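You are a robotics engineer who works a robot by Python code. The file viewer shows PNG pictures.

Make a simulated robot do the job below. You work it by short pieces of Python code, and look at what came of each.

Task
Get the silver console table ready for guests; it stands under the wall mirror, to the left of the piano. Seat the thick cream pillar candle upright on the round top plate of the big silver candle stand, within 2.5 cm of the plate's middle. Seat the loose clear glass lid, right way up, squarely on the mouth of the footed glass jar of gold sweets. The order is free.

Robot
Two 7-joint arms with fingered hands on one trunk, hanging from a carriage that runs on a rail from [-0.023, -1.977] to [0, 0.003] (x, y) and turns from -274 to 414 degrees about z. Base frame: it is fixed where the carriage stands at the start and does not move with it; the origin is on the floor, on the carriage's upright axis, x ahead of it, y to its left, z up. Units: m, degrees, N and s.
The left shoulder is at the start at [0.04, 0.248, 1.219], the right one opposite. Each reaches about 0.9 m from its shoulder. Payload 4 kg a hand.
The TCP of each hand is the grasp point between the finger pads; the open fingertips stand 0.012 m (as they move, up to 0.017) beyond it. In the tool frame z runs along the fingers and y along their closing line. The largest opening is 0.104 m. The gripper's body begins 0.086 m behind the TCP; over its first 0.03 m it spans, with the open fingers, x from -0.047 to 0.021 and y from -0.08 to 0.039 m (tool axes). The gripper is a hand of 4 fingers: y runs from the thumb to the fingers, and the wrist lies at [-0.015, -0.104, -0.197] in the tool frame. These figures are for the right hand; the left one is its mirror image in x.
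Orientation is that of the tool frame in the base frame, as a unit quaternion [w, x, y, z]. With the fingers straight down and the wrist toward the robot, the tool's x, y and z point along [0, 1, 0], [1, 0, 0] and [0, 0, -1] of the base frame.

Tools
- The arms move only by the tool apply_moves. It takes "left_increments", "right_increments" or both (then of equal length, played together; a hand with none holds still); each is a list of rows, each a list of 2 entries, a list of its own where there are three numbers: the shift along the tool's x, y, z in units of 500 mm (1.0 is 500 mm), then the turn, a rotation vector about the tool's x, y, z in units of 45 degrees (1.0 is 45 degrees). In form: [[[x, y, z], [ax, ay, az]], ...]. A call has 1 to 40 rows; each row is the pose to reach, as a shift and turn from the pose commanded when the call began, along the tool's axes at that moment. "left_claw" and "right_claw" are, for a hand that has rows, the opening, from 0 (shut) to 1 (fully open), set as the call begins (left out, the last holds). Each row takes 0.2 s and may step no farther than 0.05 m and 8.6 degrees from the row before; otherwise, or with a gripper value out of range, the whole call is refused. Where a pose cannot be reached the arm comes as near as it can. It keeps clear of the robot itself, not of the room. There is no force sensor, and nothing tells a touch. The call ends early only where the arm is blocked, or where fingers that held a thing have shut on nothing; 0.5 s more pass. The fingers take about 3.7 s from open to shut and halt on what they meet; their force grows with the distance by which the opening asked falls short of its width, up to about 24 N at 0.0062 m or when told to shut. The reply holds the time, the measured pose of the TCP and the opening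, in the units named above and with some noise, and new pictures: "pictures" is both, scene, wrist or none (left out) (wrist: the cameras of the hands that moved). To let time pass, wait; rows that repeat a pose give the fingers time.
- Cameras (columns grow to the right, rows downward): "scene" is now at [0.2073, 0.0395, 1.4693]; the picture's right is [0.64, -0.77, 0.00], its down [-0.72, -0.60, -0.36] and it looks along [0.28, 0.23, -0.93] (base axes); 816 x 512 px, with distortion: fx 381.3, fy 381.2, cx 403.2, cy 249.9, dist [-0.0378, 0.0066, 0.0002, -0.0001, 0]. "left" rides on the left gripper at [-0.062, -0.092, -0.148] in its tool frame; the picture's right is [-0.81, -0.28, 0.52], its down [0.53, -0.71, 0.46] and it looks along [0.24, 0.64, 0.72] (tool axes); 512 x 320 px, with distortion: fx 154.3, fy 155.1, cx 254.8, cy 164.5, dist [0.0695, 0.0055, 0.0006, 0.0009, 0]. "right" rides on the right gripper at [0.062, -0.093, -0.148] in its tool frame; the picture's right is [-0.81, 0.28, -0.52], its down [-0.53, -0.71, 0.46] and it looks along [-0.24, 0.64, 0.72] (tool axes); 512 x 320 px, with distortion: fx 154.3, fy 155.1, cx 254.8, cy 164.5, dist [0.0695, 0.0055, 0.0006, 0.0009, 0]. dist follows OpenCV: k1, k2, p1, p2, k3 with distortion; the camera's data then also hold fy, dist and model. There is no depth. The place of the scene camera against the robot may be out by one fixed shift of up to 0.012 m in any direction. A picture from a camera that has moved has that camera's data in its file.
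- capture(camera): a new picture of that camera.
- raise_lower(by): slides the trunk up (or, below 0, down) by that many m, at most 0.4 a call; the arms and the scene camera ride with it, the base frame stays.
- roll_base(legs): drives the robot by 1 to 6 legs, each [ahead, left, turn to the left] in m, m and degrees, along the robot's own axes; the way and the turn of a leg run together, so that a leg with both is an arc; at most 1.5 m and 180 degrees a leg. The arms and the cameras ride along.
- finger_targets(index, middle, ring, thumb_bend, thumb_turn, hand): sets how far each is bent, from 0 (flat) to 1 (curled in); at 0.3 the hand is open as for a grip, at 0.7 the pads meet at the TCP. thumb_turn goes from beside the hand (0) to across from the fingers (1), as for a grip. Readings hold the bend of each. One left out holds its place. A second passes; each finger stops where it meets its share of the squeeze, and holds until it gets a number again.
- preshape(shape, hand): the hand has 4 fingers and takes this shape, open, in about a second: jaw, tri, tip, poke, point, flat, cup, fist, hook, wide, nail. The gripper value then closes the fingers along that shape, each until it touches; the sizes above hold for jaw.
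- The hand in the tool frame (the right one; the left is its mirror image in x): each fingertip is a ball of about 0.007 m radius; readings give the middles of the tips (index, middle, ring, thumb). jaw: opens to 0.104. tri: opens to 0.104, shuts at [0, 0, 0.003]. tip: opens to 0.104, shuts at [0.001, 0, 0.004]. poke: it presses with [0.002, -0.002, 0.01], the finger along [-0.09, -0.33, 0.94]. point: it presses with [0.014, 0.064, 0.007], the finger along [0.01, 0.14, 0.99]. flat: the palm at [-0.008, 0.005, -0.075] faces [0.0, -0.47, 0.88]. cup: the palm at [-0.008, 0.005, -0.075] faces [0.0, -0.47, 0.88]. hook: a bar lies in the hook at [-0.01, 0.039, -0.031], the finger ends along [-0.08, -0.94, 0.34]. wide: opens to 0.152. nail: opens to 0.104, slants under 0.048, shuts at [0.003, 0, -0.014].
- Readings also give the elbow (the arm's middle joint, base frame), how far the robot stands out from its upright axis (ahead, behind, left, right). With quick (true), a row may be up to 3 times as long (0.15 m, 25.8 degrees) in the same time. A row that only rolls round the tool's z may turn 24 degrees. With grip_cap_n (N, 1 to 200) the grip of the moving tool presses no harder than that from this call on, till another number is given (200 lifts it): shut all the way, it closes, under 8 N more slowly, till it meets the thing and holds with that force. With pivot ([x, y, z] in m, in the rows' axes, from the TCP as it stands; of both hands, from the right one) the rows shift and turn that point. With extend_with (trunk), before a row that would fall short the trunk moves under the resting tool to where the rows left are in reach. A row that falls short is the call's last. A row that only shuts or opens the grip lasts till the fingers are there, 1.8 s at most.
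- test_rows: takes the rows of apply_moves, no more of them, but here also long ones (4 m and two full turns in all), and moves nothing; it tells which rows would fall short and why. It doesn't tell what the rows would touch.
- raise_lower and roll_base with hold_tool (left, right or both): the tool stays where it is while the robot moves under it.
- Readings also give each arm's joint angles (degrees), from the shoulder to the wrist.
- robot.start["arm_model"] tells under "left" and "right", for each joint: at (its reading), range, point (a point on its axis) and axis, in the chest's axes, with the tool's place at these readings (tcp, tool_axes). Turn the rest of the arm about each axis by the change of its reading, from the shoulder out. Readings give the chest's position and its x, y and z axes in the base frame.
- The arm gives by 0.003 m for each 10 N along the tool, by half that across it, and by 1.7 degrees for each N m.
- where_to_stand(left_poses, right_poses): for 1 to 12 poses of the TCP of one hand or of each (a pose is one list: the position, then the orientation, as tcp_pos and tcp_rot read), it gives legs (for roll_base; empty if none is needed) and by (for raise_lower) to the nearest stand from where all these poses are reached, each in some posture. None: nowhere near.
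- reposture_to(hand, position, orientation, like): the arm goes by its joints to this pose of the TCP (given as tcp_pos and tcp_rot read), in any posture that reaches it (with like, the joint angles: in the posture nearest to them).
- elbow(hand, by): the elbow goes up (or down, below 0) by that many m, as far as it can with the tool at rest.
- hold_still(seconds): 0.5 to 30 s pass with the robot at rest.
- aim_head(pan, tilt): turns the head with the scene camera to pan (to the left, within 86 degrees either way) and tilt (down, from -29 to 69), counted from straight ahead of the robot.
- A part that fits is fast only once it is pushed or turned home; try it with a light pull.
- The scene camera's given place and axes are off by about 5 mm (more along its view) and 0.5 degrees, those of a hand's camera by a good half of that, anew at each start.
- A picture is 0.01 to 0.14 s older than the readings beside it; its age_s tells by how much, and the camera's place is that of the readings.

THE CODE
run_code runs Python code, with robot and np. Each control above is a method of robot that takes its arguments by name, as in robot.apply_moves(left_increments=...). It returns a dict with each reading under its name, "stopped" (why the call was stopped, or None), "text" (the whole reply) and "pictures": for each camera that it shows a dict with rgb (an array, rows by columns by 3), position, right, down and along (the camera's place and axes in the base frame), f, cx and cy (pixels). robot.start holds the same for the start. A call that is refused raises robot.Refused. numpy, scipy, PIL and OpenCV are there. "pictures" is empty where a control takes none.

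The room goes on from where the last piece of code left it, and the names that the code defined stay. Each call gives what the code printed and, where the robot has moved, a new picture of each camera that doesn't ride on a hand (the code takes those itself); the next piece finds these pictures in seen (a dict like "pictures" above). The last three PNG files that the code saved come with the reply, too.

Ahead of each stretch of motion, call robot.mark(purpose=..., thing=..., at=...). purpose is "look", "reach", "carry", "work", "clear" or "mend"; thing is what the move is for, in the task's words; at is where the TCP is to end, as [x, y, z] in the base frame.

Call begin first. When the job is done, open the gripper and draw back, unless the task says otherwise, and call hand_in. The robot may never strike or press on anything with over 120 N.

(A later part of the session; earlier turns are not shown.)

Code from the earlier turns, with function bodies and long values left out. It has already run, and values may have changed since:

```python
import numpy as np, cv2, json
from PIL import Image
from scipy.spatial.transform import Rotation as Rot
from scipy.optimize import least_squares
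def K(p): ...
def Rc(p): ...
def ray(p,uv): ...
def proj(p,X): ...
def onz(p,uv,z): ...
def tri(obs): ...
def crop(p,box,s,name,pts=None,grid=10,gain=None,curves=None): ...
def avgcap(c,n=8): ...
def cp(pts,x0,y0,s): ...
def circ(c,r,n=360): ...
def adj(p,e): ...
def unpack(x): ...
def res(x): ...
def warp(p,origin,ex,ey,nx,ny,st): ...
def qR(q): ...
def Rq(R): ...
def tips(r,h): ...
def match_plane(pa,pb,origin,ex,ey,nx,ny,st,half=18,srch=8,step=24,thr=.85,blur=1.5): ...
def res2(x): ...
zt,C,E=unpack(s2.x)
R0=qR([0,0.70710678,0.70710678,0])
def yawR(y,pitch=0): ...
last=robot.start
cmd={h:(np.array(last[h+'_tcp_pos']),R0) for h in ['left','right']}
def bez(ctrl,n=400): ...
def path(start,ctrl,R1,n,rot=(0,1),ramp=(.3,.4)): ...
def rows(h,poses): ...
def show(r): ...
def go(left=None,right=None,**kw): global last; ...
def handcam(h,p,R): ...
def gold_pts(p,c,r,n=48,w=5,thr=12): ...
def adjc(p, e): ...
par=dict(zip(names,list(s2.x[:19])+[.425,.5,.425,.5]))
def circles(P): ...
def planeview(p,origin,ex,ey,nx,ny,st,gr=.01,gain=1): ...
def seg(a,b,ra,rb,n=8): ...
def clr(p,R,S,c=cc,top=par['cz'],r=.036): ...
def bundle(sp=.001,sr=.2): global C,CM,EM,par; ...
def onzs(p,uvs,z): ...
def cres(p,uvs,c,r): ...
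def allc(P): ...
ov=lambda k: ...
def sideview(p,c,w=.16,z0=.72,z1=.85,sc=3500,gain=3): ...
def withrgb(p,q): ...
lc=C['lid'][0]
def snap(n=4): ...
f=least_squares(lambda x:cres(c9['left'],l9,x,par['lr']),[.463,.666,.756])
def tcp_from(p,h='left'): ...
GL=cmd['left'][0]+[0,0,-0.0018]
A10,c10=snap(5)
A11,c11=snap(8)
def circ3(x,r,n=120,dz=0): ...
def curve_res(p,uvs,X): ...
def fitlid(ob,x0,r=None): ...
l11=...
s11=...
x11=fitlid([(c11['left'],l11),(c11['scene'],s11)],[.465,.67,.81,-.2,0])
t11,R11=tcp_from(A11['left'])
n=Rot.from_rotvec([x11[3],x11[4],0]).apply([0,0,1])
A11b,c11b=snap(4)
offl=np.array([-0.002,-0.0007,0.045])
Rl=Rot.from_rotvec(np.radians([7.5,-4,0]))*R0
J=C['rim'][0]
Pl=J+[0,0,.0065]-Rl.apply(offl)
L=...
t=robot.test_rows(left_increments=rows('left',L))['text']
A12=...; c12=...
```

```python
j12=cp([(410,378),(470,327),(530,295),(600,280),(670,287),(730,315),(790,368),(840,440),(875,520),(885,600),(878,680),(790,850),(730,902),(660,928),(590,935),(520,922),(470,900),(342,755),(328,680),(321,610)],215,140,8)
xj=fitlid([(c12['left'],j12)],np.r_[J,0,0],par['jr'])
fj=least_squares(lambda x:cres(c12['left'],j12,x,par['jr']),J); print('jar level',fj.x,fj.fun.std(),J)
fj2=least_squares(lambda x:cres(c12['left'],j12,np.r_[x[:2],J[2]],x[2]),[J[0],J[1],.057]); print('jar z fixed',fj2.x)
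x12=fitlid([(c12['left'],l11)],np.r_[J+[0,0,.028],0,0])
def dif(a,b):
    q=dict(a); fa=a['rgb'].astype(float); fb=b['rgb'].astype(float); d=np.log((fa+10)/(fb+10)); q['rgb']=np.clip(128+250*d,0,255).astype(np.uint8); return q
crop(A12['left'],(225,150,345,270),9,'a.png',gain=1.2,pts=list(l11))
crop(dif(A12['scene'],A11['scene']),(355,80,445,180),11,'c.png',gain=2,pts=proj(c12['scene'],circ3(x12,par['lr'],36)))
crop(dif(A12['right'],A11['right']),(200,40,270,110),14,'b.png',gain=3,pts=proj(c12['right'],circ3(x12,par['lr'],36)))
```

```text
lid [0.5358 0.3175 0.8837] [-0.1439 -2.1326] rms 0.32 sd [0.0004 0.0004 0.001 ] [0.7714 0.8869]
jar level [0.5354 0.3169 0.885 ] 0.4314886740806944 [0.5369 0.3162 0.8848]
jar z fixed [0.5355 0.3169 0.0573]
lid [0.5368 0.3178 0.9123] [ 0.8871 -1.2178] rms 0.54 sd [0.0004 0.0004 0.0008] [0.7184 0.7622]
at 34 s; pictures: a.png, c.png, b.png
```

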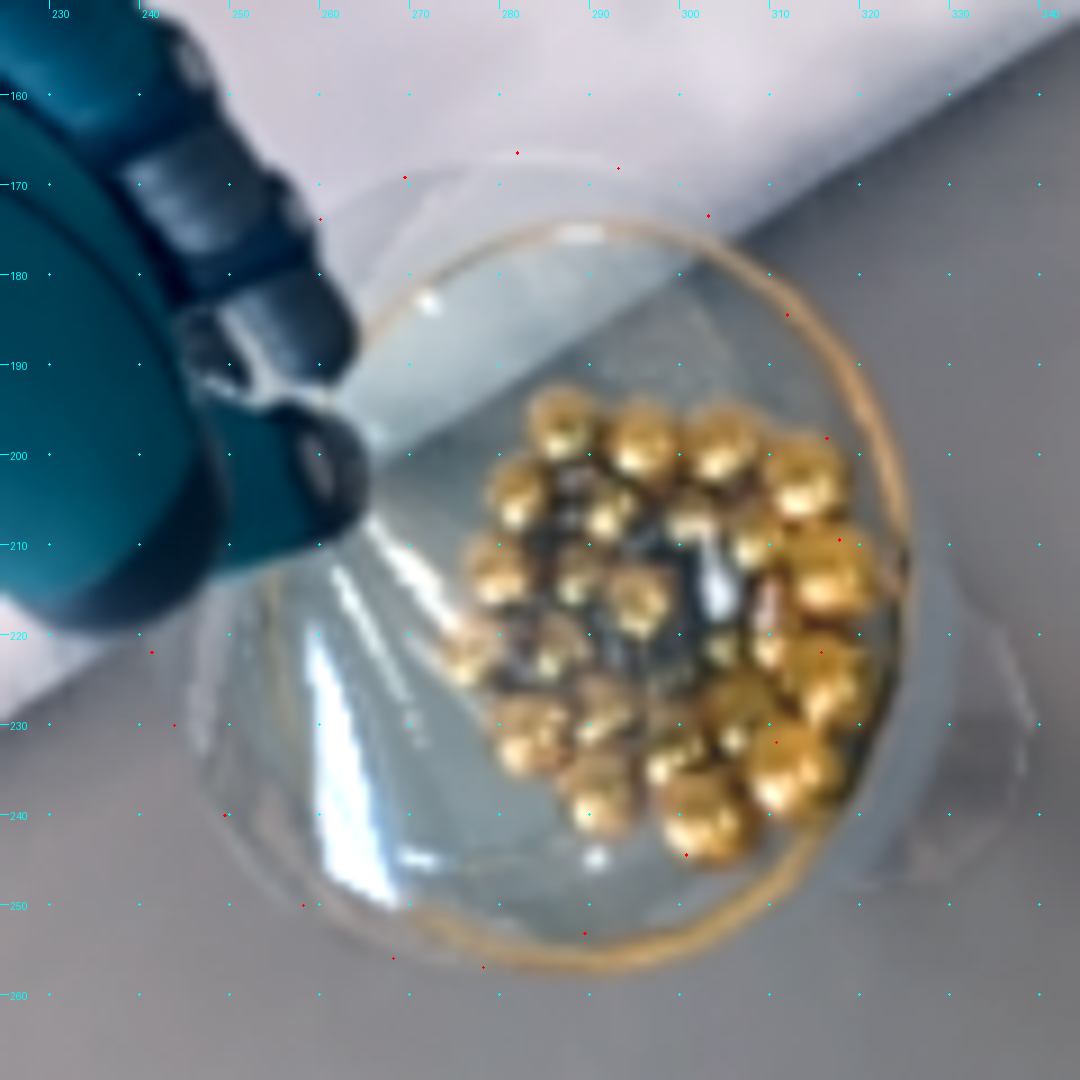

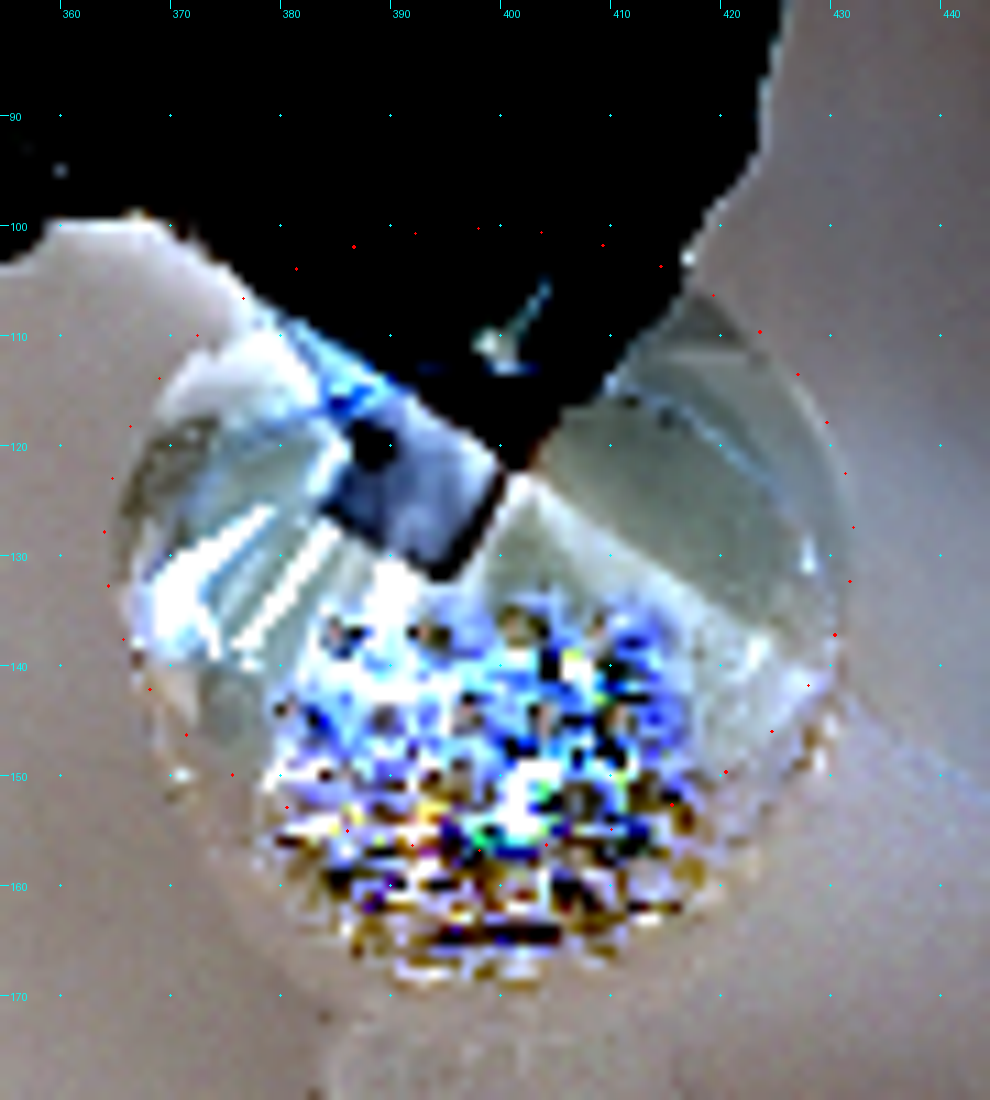

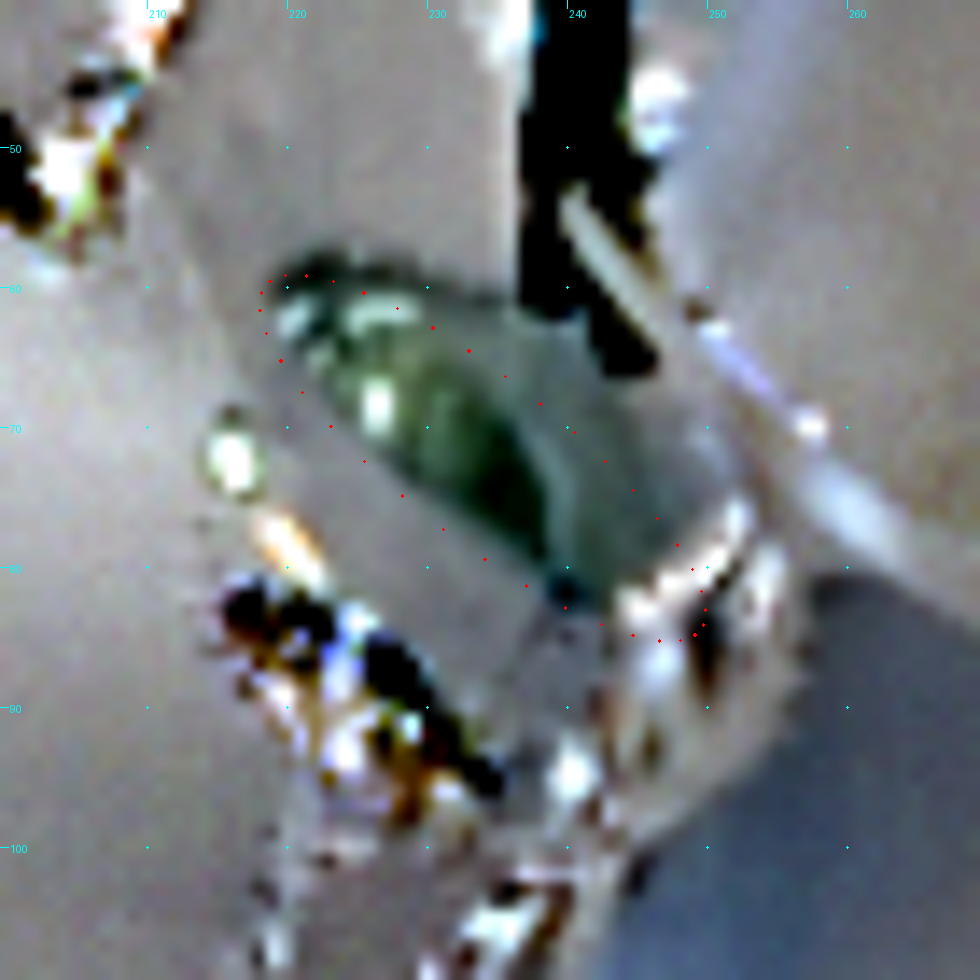

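```python
cl=dict(c12['left']); cl['position']=cl['position']+(J-fj.x)
s12=cp([(113,540),(128,465),(160,395),(195,352),(700,290),(760,340),(812,410),(845,490),(853,570),(840,640),(120,610)],355,80,11)
rr12=cp([(268,305),(280,345),(330,400),(400,478),(470,528),(545,580),(600,612),(295,266)],200,40,14)
xa=fitlid([(cl,l11),(c12['scene'],s12),(c12['right'],rr12)],x12)
s_=least_squares(lambda x:np.concatenate([curve_res(p,uv,circ3(x,x[5])) for p,uv in [(cl,l11),(c12['scene'],s12),(c12['right'],rr12)]]),np.r_[xa,.059],x_scale=.01)
print(s_.x[:3],np.degrees(s_.x[3:5]),s_.x[5],s_.fun.std()); print('offset',xa[:3]-J,s_.x[:3]-J)
print('jar in right view',cres(c12['right'],cp([(250,398),(330,418),(420,480),(520,553),(580,605)],200,40,14),*C['rim']))
print('jar in scene',cres(c12['scene'],gold_pts(c12['scene'],*C['rim'],n=32),*C['rim']))
```

```text
lid [0.5374 0.3167 0.9131] [-0.2676  0.4324] rms 0.56 sd [0.0002 0.0003 0.0004] [0.4234 0.438 ]
[0.5361 0.3156 0.9153] [ 0.8641 -0.7924] 0.05821629658722168 0.48352121361987627
offset [0.0005 0.0005 0.0283] [-0.0008 -0.0006  0.0305]
jar in right view [-0.1829 -0.0159  0.784   0.5552  0.1563]
jar in scene [ 0.1858  0.3923  0.4844  0.5024  0.2051  0.319   0.0762 -0.0752  0.0372  0.1708  0.0703  0.0135  0.202   0.4998]
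at 34 s; pictures: none, as the robot has not moved
```

```python
p,R=cmd['left']; Pl2=p+[0,0,-0.021]
robot.mark(purpose='carry',thing='loose clear glass lid',at=Pl2.tolist())
go(path(cmd['left'],[Pl2],R,6,ramp=(.25,.7)))
A13,c13=snap(8); r13=last
print(tcp_from(A12['left'])[0],tcp_from(A13['left'])[0])
crop(A13['left'],(225,150,345,270),9,'a.png',gain=1.2,pts=list(l11))
crop(dif(A13['right'],A11['right']),(200,40,270,110),14,'b.png',gain=3,pts=proj(c13['right'],circ(*C['rim'],36)))
crop(A13['scene'],(355,90,445,200),9,'c.png',pts=proj(c13['scene'],circ(*C['rim'],36)))
```

```text
t 35.3
stopped None
left_tcp_pos [0.5336, 0.3142, 0.9369]
left_tcp_rot [-0.019, 0.704, 0.707, 0.071]
left_opening 0.0078
left_bend [0.71, 0.69, 0.71, 0.65, 1.0]
left_fingertips [[-0.0061, 0.007, 0.0028], [0.0112, 0.0087, 0.0048], [0.0275, 0.0045, 0.0013], [0.0005, -0.0116, 0.0022]]
left_joint angles [-52.8, 121.7, 30.7, 120.3, 42.7, -47.4, 81.1]
left_elbow [0.1988, 0.5156, 1.3091]
right_tcp_pos [0.3903, -0.1508, 0.9512]
right_tcp_rot [0.031, 0.3, 0.948, 0.099]
chest position [0.0001, -0.0013, 1.2195]
[0.5337 0.3132 0.9592] [0.5345 0.3137 0.9369]
at 35 s; pictures: scene, a.png, b.png, c.png
```

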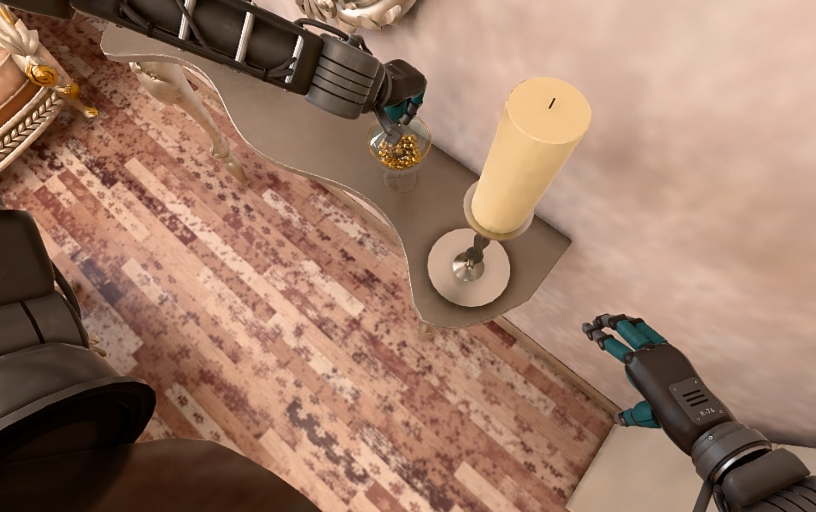

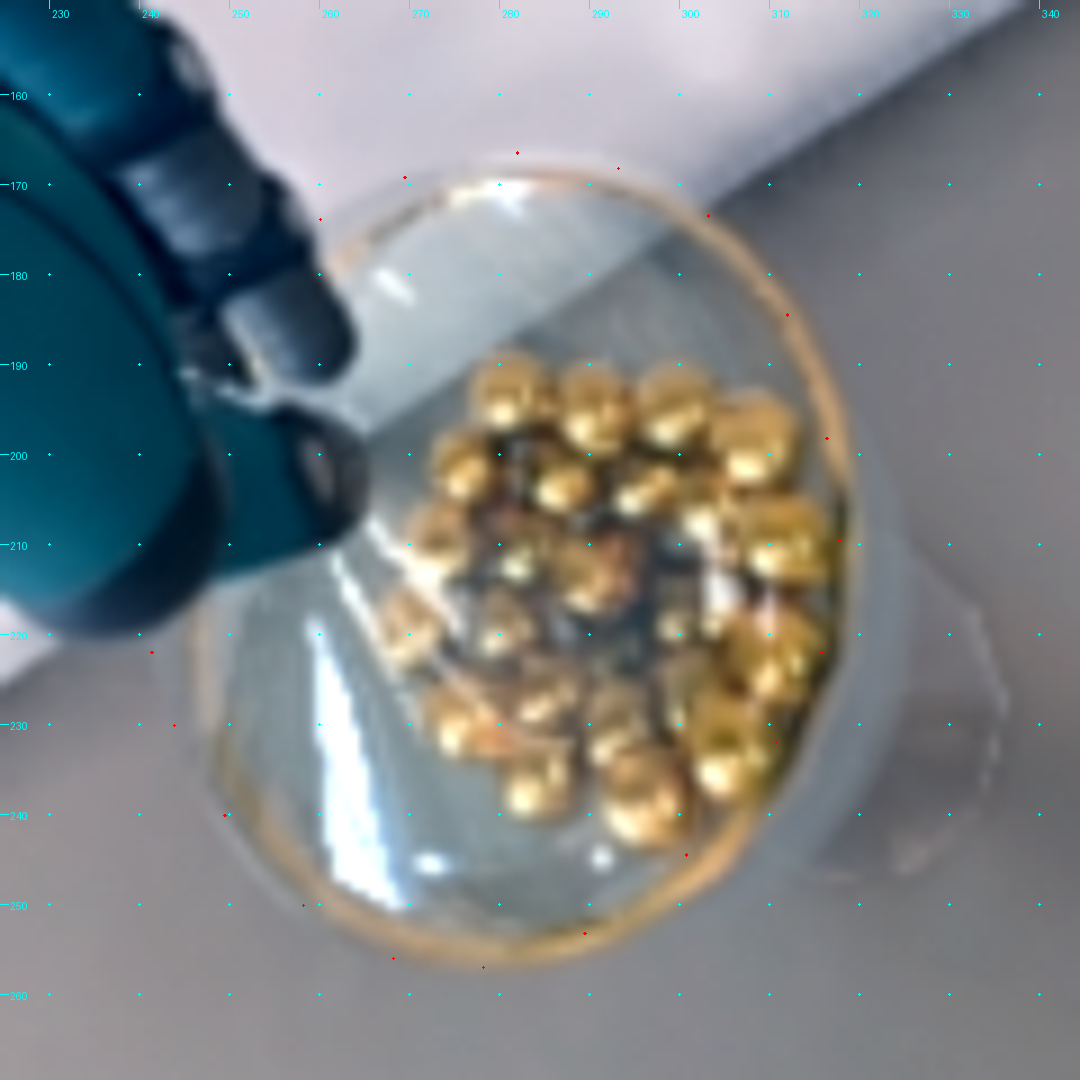

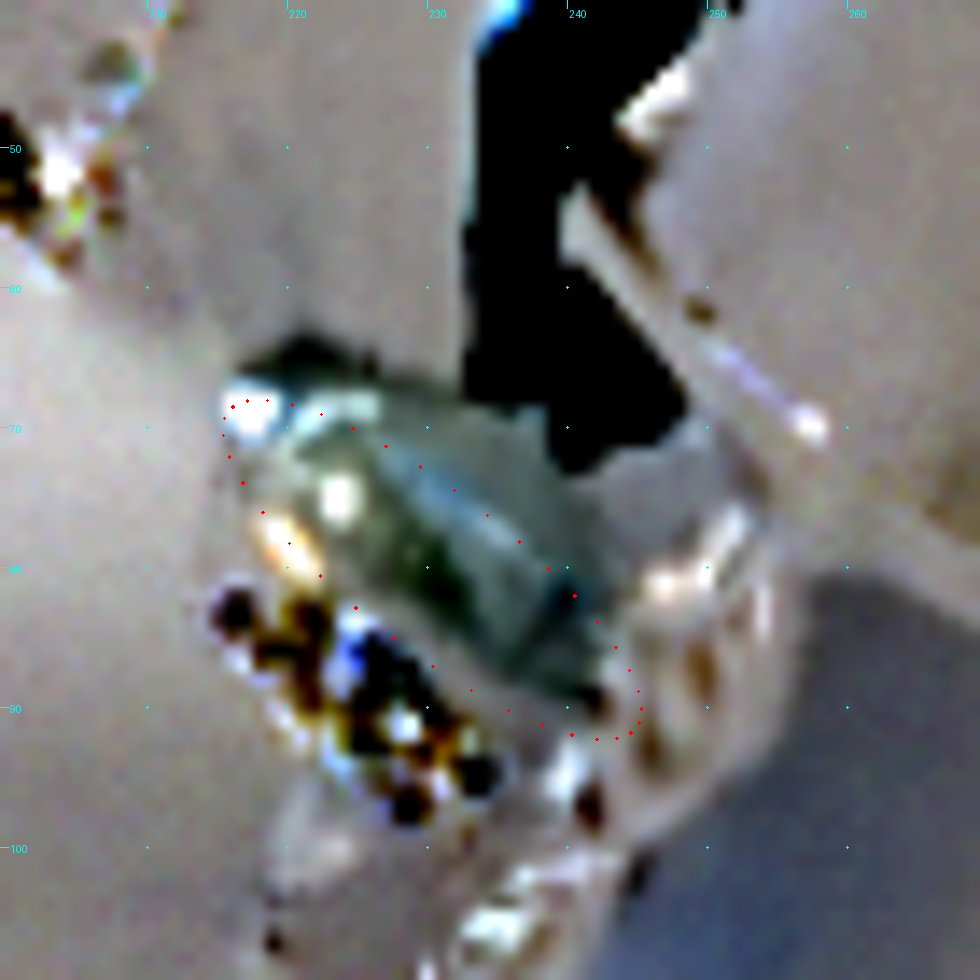

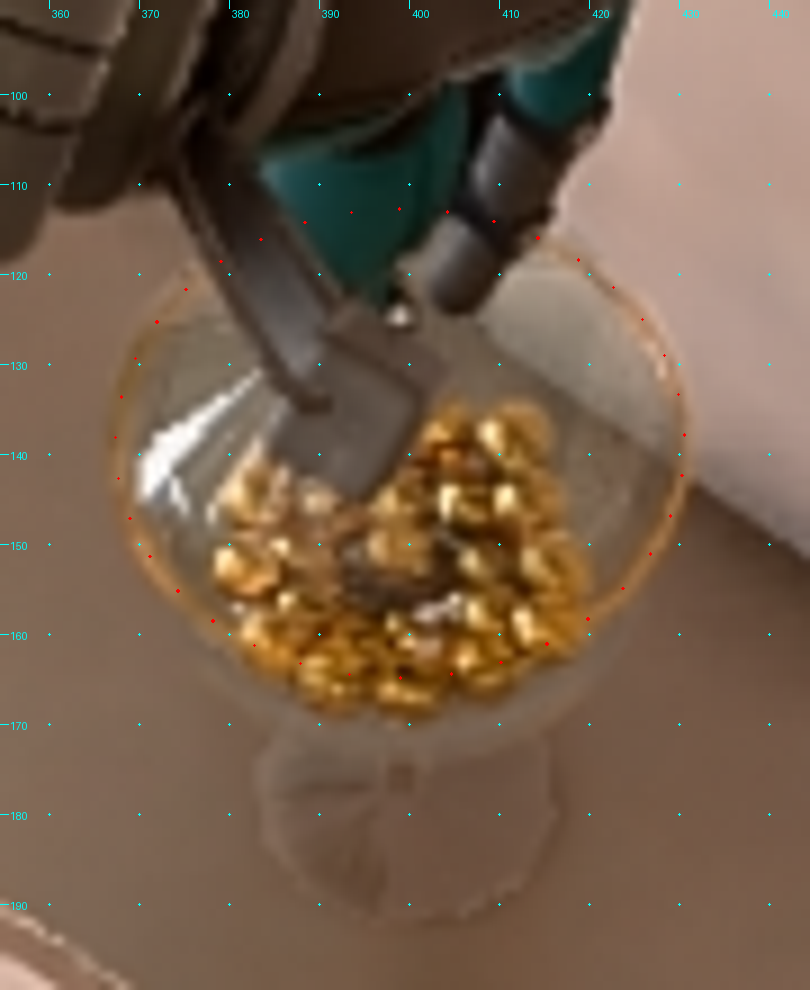

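```python
j13=cp([(340,265),(400,215),(450,192),(550,177),(620,187),(690,215),(760,272),(810,350),(840,440),(850,560),(840,665),(745,825),(690,882),(610,930),(510,954),(420,945),(340,905),(270,835),(222,745),(203,670),(199,610)],225,150,9)
fj=least_squares(lambda x:cres(c13['left'],j13,x,par['jr']),J); print('jar',fj.x,fj.fun.std())
fl=least_squares(lambda x:cres(c13['left'],l11,x,par['lr']),J+[0,0,.007]); print('lid level - jar',fl.x-fj.x,fl.fun.std())
fl=least_squares(lambda x:cres(c13['left'],l11,x,.0585),J+[0,0,.007]); print('lid level r58.5 - jar',fl.x-fj.x,fl.fun.std())
ims=[sideview(withrgb(c13['right'],a),J,z0=.83,z1=.97,sc=3500,gain=g) for a,g in [(A11['right'],2),(A12['right'],2),(A13['right'],2),(dif(A13['right'],A12['right']),3),(dif(A12['right'],A11['right']),3),(dif(A13['right'],A11['right']),3)]]
Image.fromarray(np.vstack([np.hstack(ims[:3]),np.hstack(ims[3:])])).save('b.png')
crop(dif(A13['left'],A12['left']),(225,150,345,270),8,'a.png')
```

```text
jar [0.5358 0.3163 0.8854] 0.258238343855833
lid level - jar [0.0015 0.0015 0.0058] 0.6119447471770771
lid level r58.5 - jar [-0.0001  0.0002  0.0085] 0.6119447475389197
at 35 s; pictures: b.png, a.png
```

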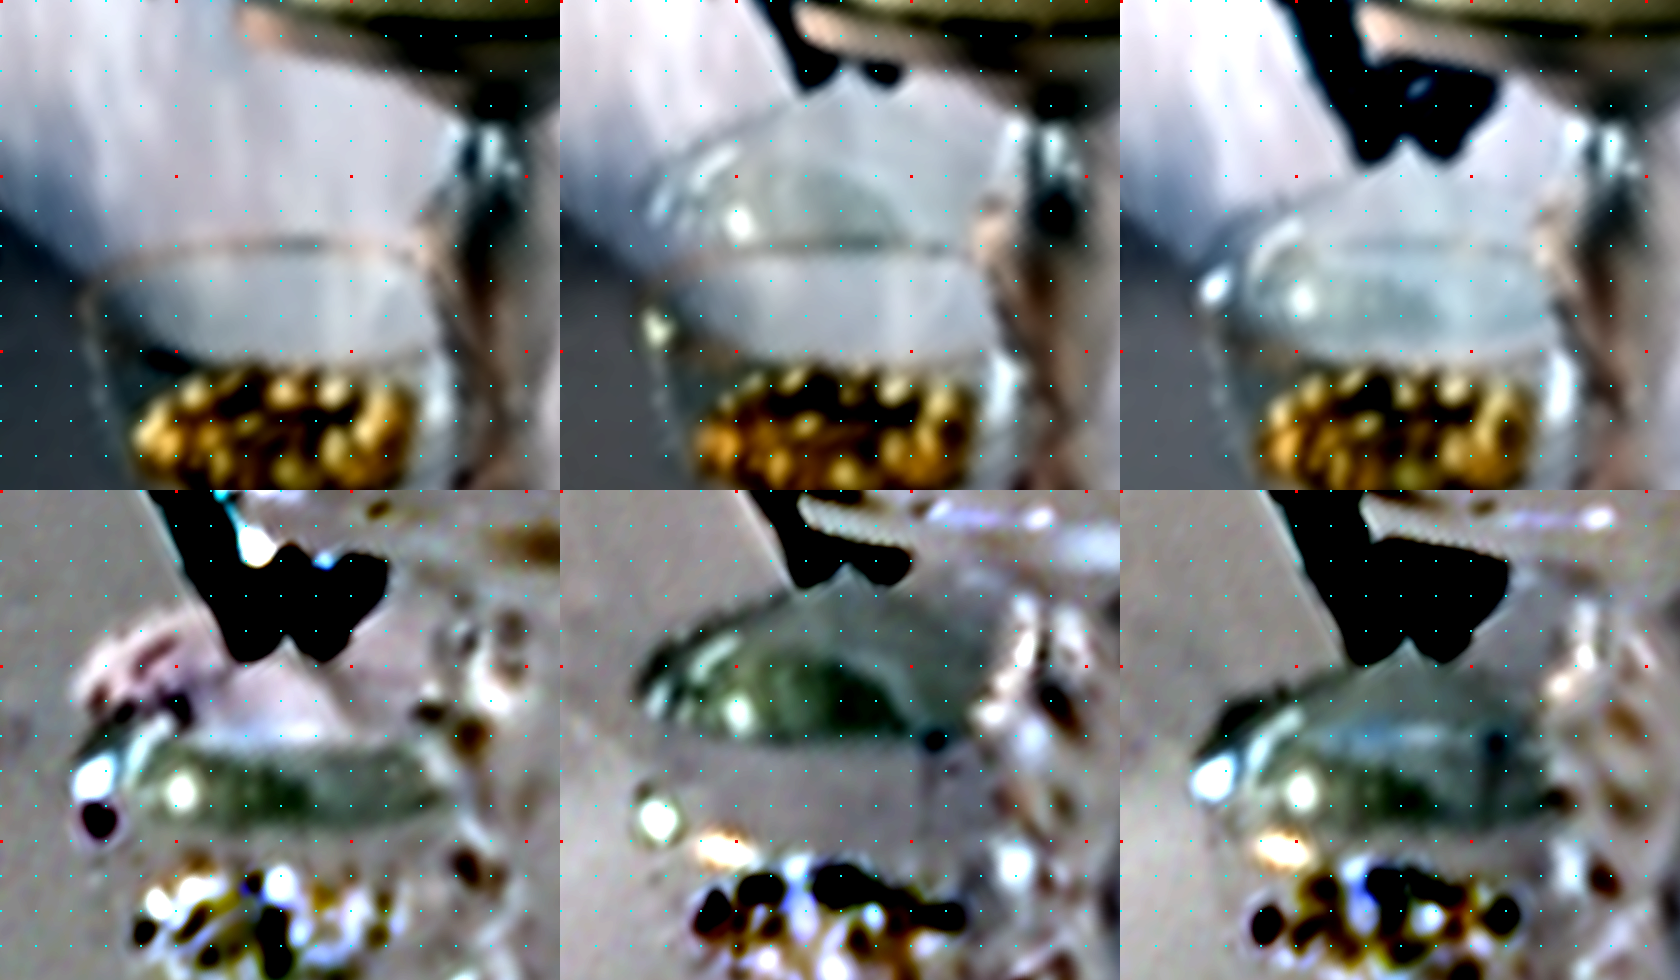

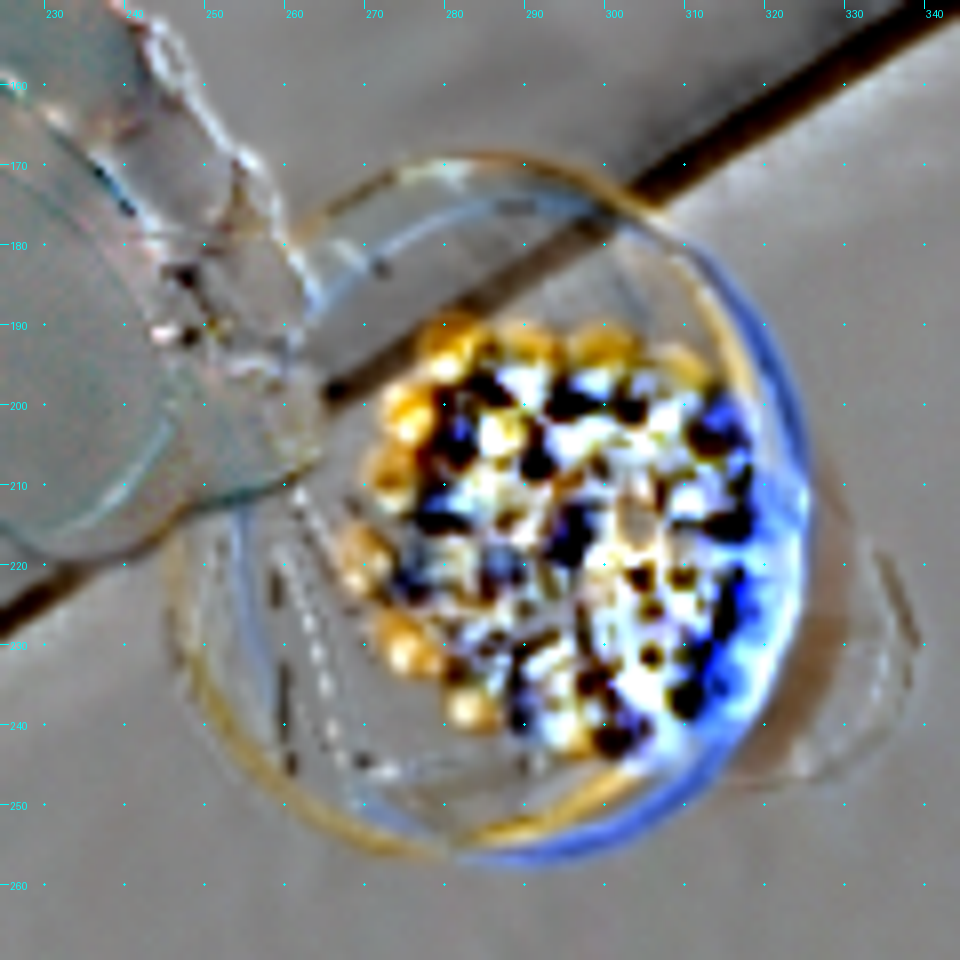

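```python
p,R=cmd['left']; Pl3=p+[-0.0006,-0.0006,-0.0038]
robot.mark(purpose='carry',thing='loose clear glass lid',at=Pl3.tolist())
go(path(cmd['left'],[Pl3],R,3,ramp=(.4,.6)))
A14,c14=snap(8); r14=last
print(tcp_from(A13['left'])[0],tcp_from(A14['left'])[0])
crop(A14['left'],(225,150,345,270),9,'a.png',gain=1.2,pts=list(l11))
ims=[sideview(withrgb(c13['right'],a),J,z0=.83,z1=.97,sc=3500,gain=g) for a,g in [(A13['right'],2),(A14['right'],2),(dif(A13['right'],A11['right']),3),(dif(A14['right'],A11['right']),3)]]
Image.fromarray(np.vstack([np.hstack(ims[:2]),np.hstack(ims[2:])])).save('b.png')
crop(dif(A14['left'],A13['left']),(225,150,345,270),8,'c.png')
```

```text
t 36.3
stopped None
left_tcp_pos [0.534, 0.313, 0.934]
left_tcp_rot [-0.02, 0.703, 0.707, 0.072]
left_opening 0.0078
left_bend [0.71, 0.69, 0.71, 0.65, 1.0]
left_fingertips [[-0.0061, 0.007, 0.0028], [0.0112, 0.0087, 0.0048], [0.0275, 0.0045, 0.0013], [0.0005, -0.0116, 0.0022]]
left_joint angles [-53.4, 121.9, 30.8, 120.1, 42.1, -47.3, 81.6]
left_elbow [0.2032, 0.5154, 1.307]
right_tcp_pos [0.3902, -0.1507, 0.9511]
right_tcp_rot [0.031, 0.3, 0.948, 0.099]
chest position [-0.0, -0.0013, 1.2195]
[0.5345 0.3137 0.9369] [0.5349 0.3135 0.9331]
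at 36 s; pictures: scene, a.png, b.png, c.png
```

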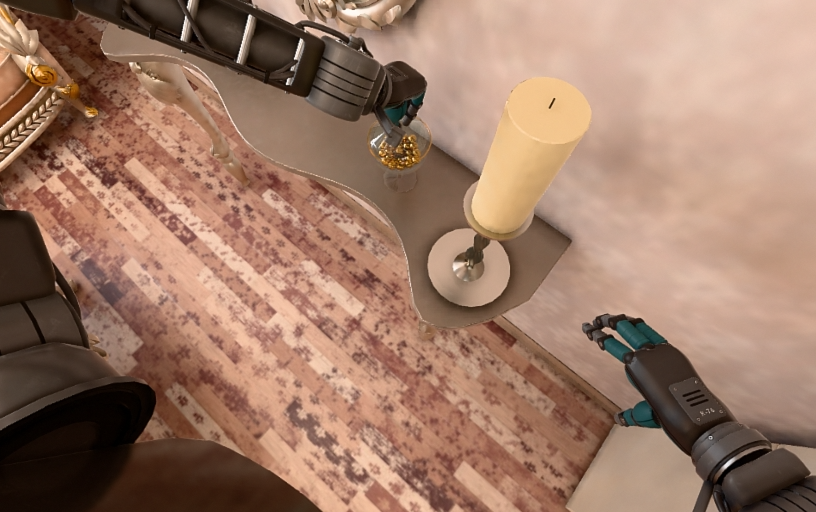

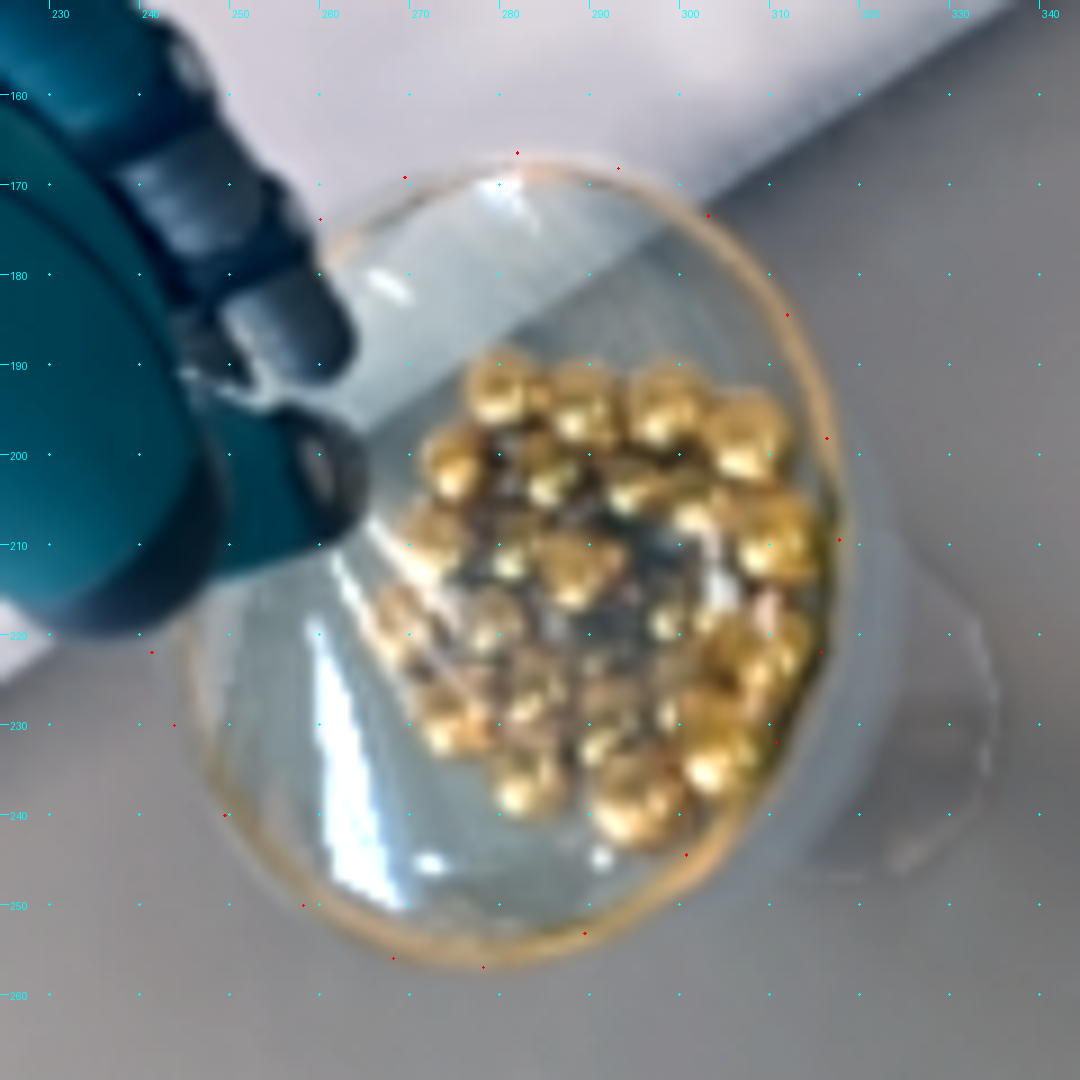

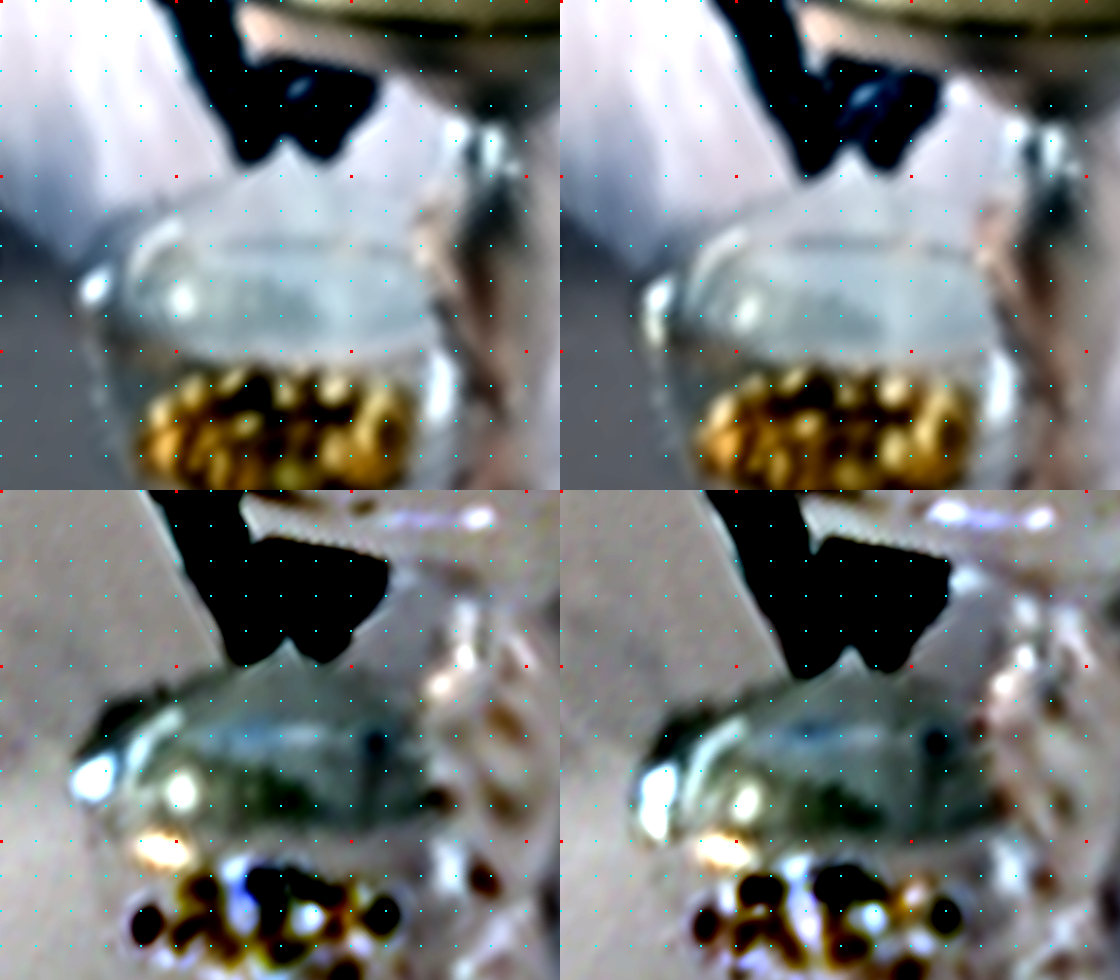

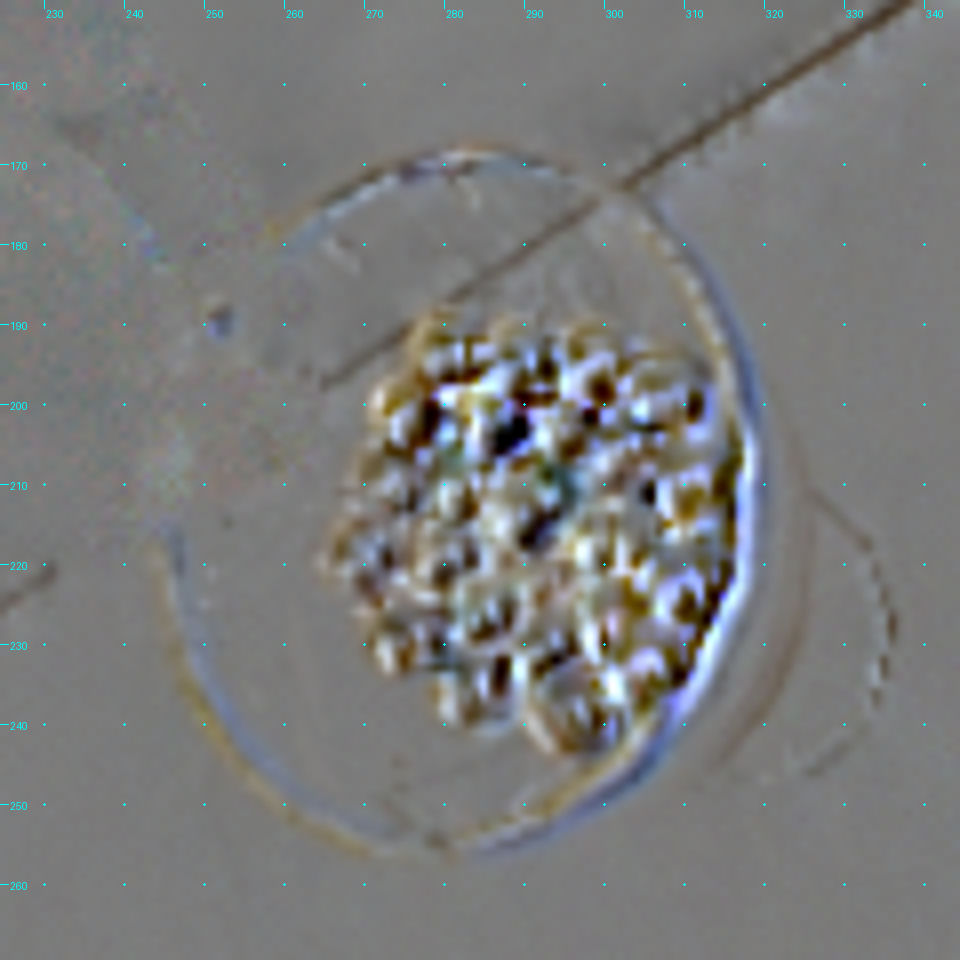

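```python
p,R=cmd['left']; Pl4=p+[-0.0005,0,-0.004]
robot.mark(purpose='carry',thing='loose clear glass lid',at=Pl4.tolist())
go(path(cmd['left'],[Pl4],R,3,ramp=(.4,.6)))
A15,c15=snap(8); r15=last
print(tcp_from(A14['left'])[0],tcp_from(A15['left'])[0],cmd['left'][0])
crop(A15['left'],(225,150,345,270),9,'a.png',gain=1.2,pts=list(l11))
ims=[sideview(withrgb(c13['right'],a),J,z0=.83,z1=.97,sc=3500,gain=g) for a,g in [(A14['right'],2),(A15['right'],2),(dif(A14['right'],A11['right']),3),(dif(A15['right'],A11['right']),3)]]
Image.fromarray(np.vstack([np.hstack(ims[:2]),np.hstack(ims[2:])])).save('b.png')
crop(dif(A15['left'],A14['left']),(225,150,345,270),8,'c.png')
```

```text
t 37.3
stopped None
left_tcp_pos [0.5341, 0.3121, 0.9313]
left_tcp_rot [-0.02, 0.703, 0.707, 0.072]
left_opening 0.0079
left_bend [0.71, 0.69, 0.71, 0.65, 1.0]
left_fingertips [[-0.0061, 0.007, 0.0028], [0.0112, 0.0087, 0.0048], [0.0275, 0.0045, 0.0013], [0.0005, -0.0116, 0.0022]]
left_joint angles [-54.0, 122.0, 30.9, 120.1, 41.4, -47.3, 82.2]
left_elbow [0.2055, 0.5162, 1.3072]
right_tcp_pos [0.3904, -0.1507, 0.9512]
right_tcp_rot [0.031, 0.3, 0.948, 0.099]
chest position [0.0001, -0.0013, 1.2195]
[0.5349 0.3135 0.9331] [0.5332 0.3127 0.9295] [0.5334 0.3117 0.9294]
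at 37 s; pictures: scene, a.png, b.png, c.png
```

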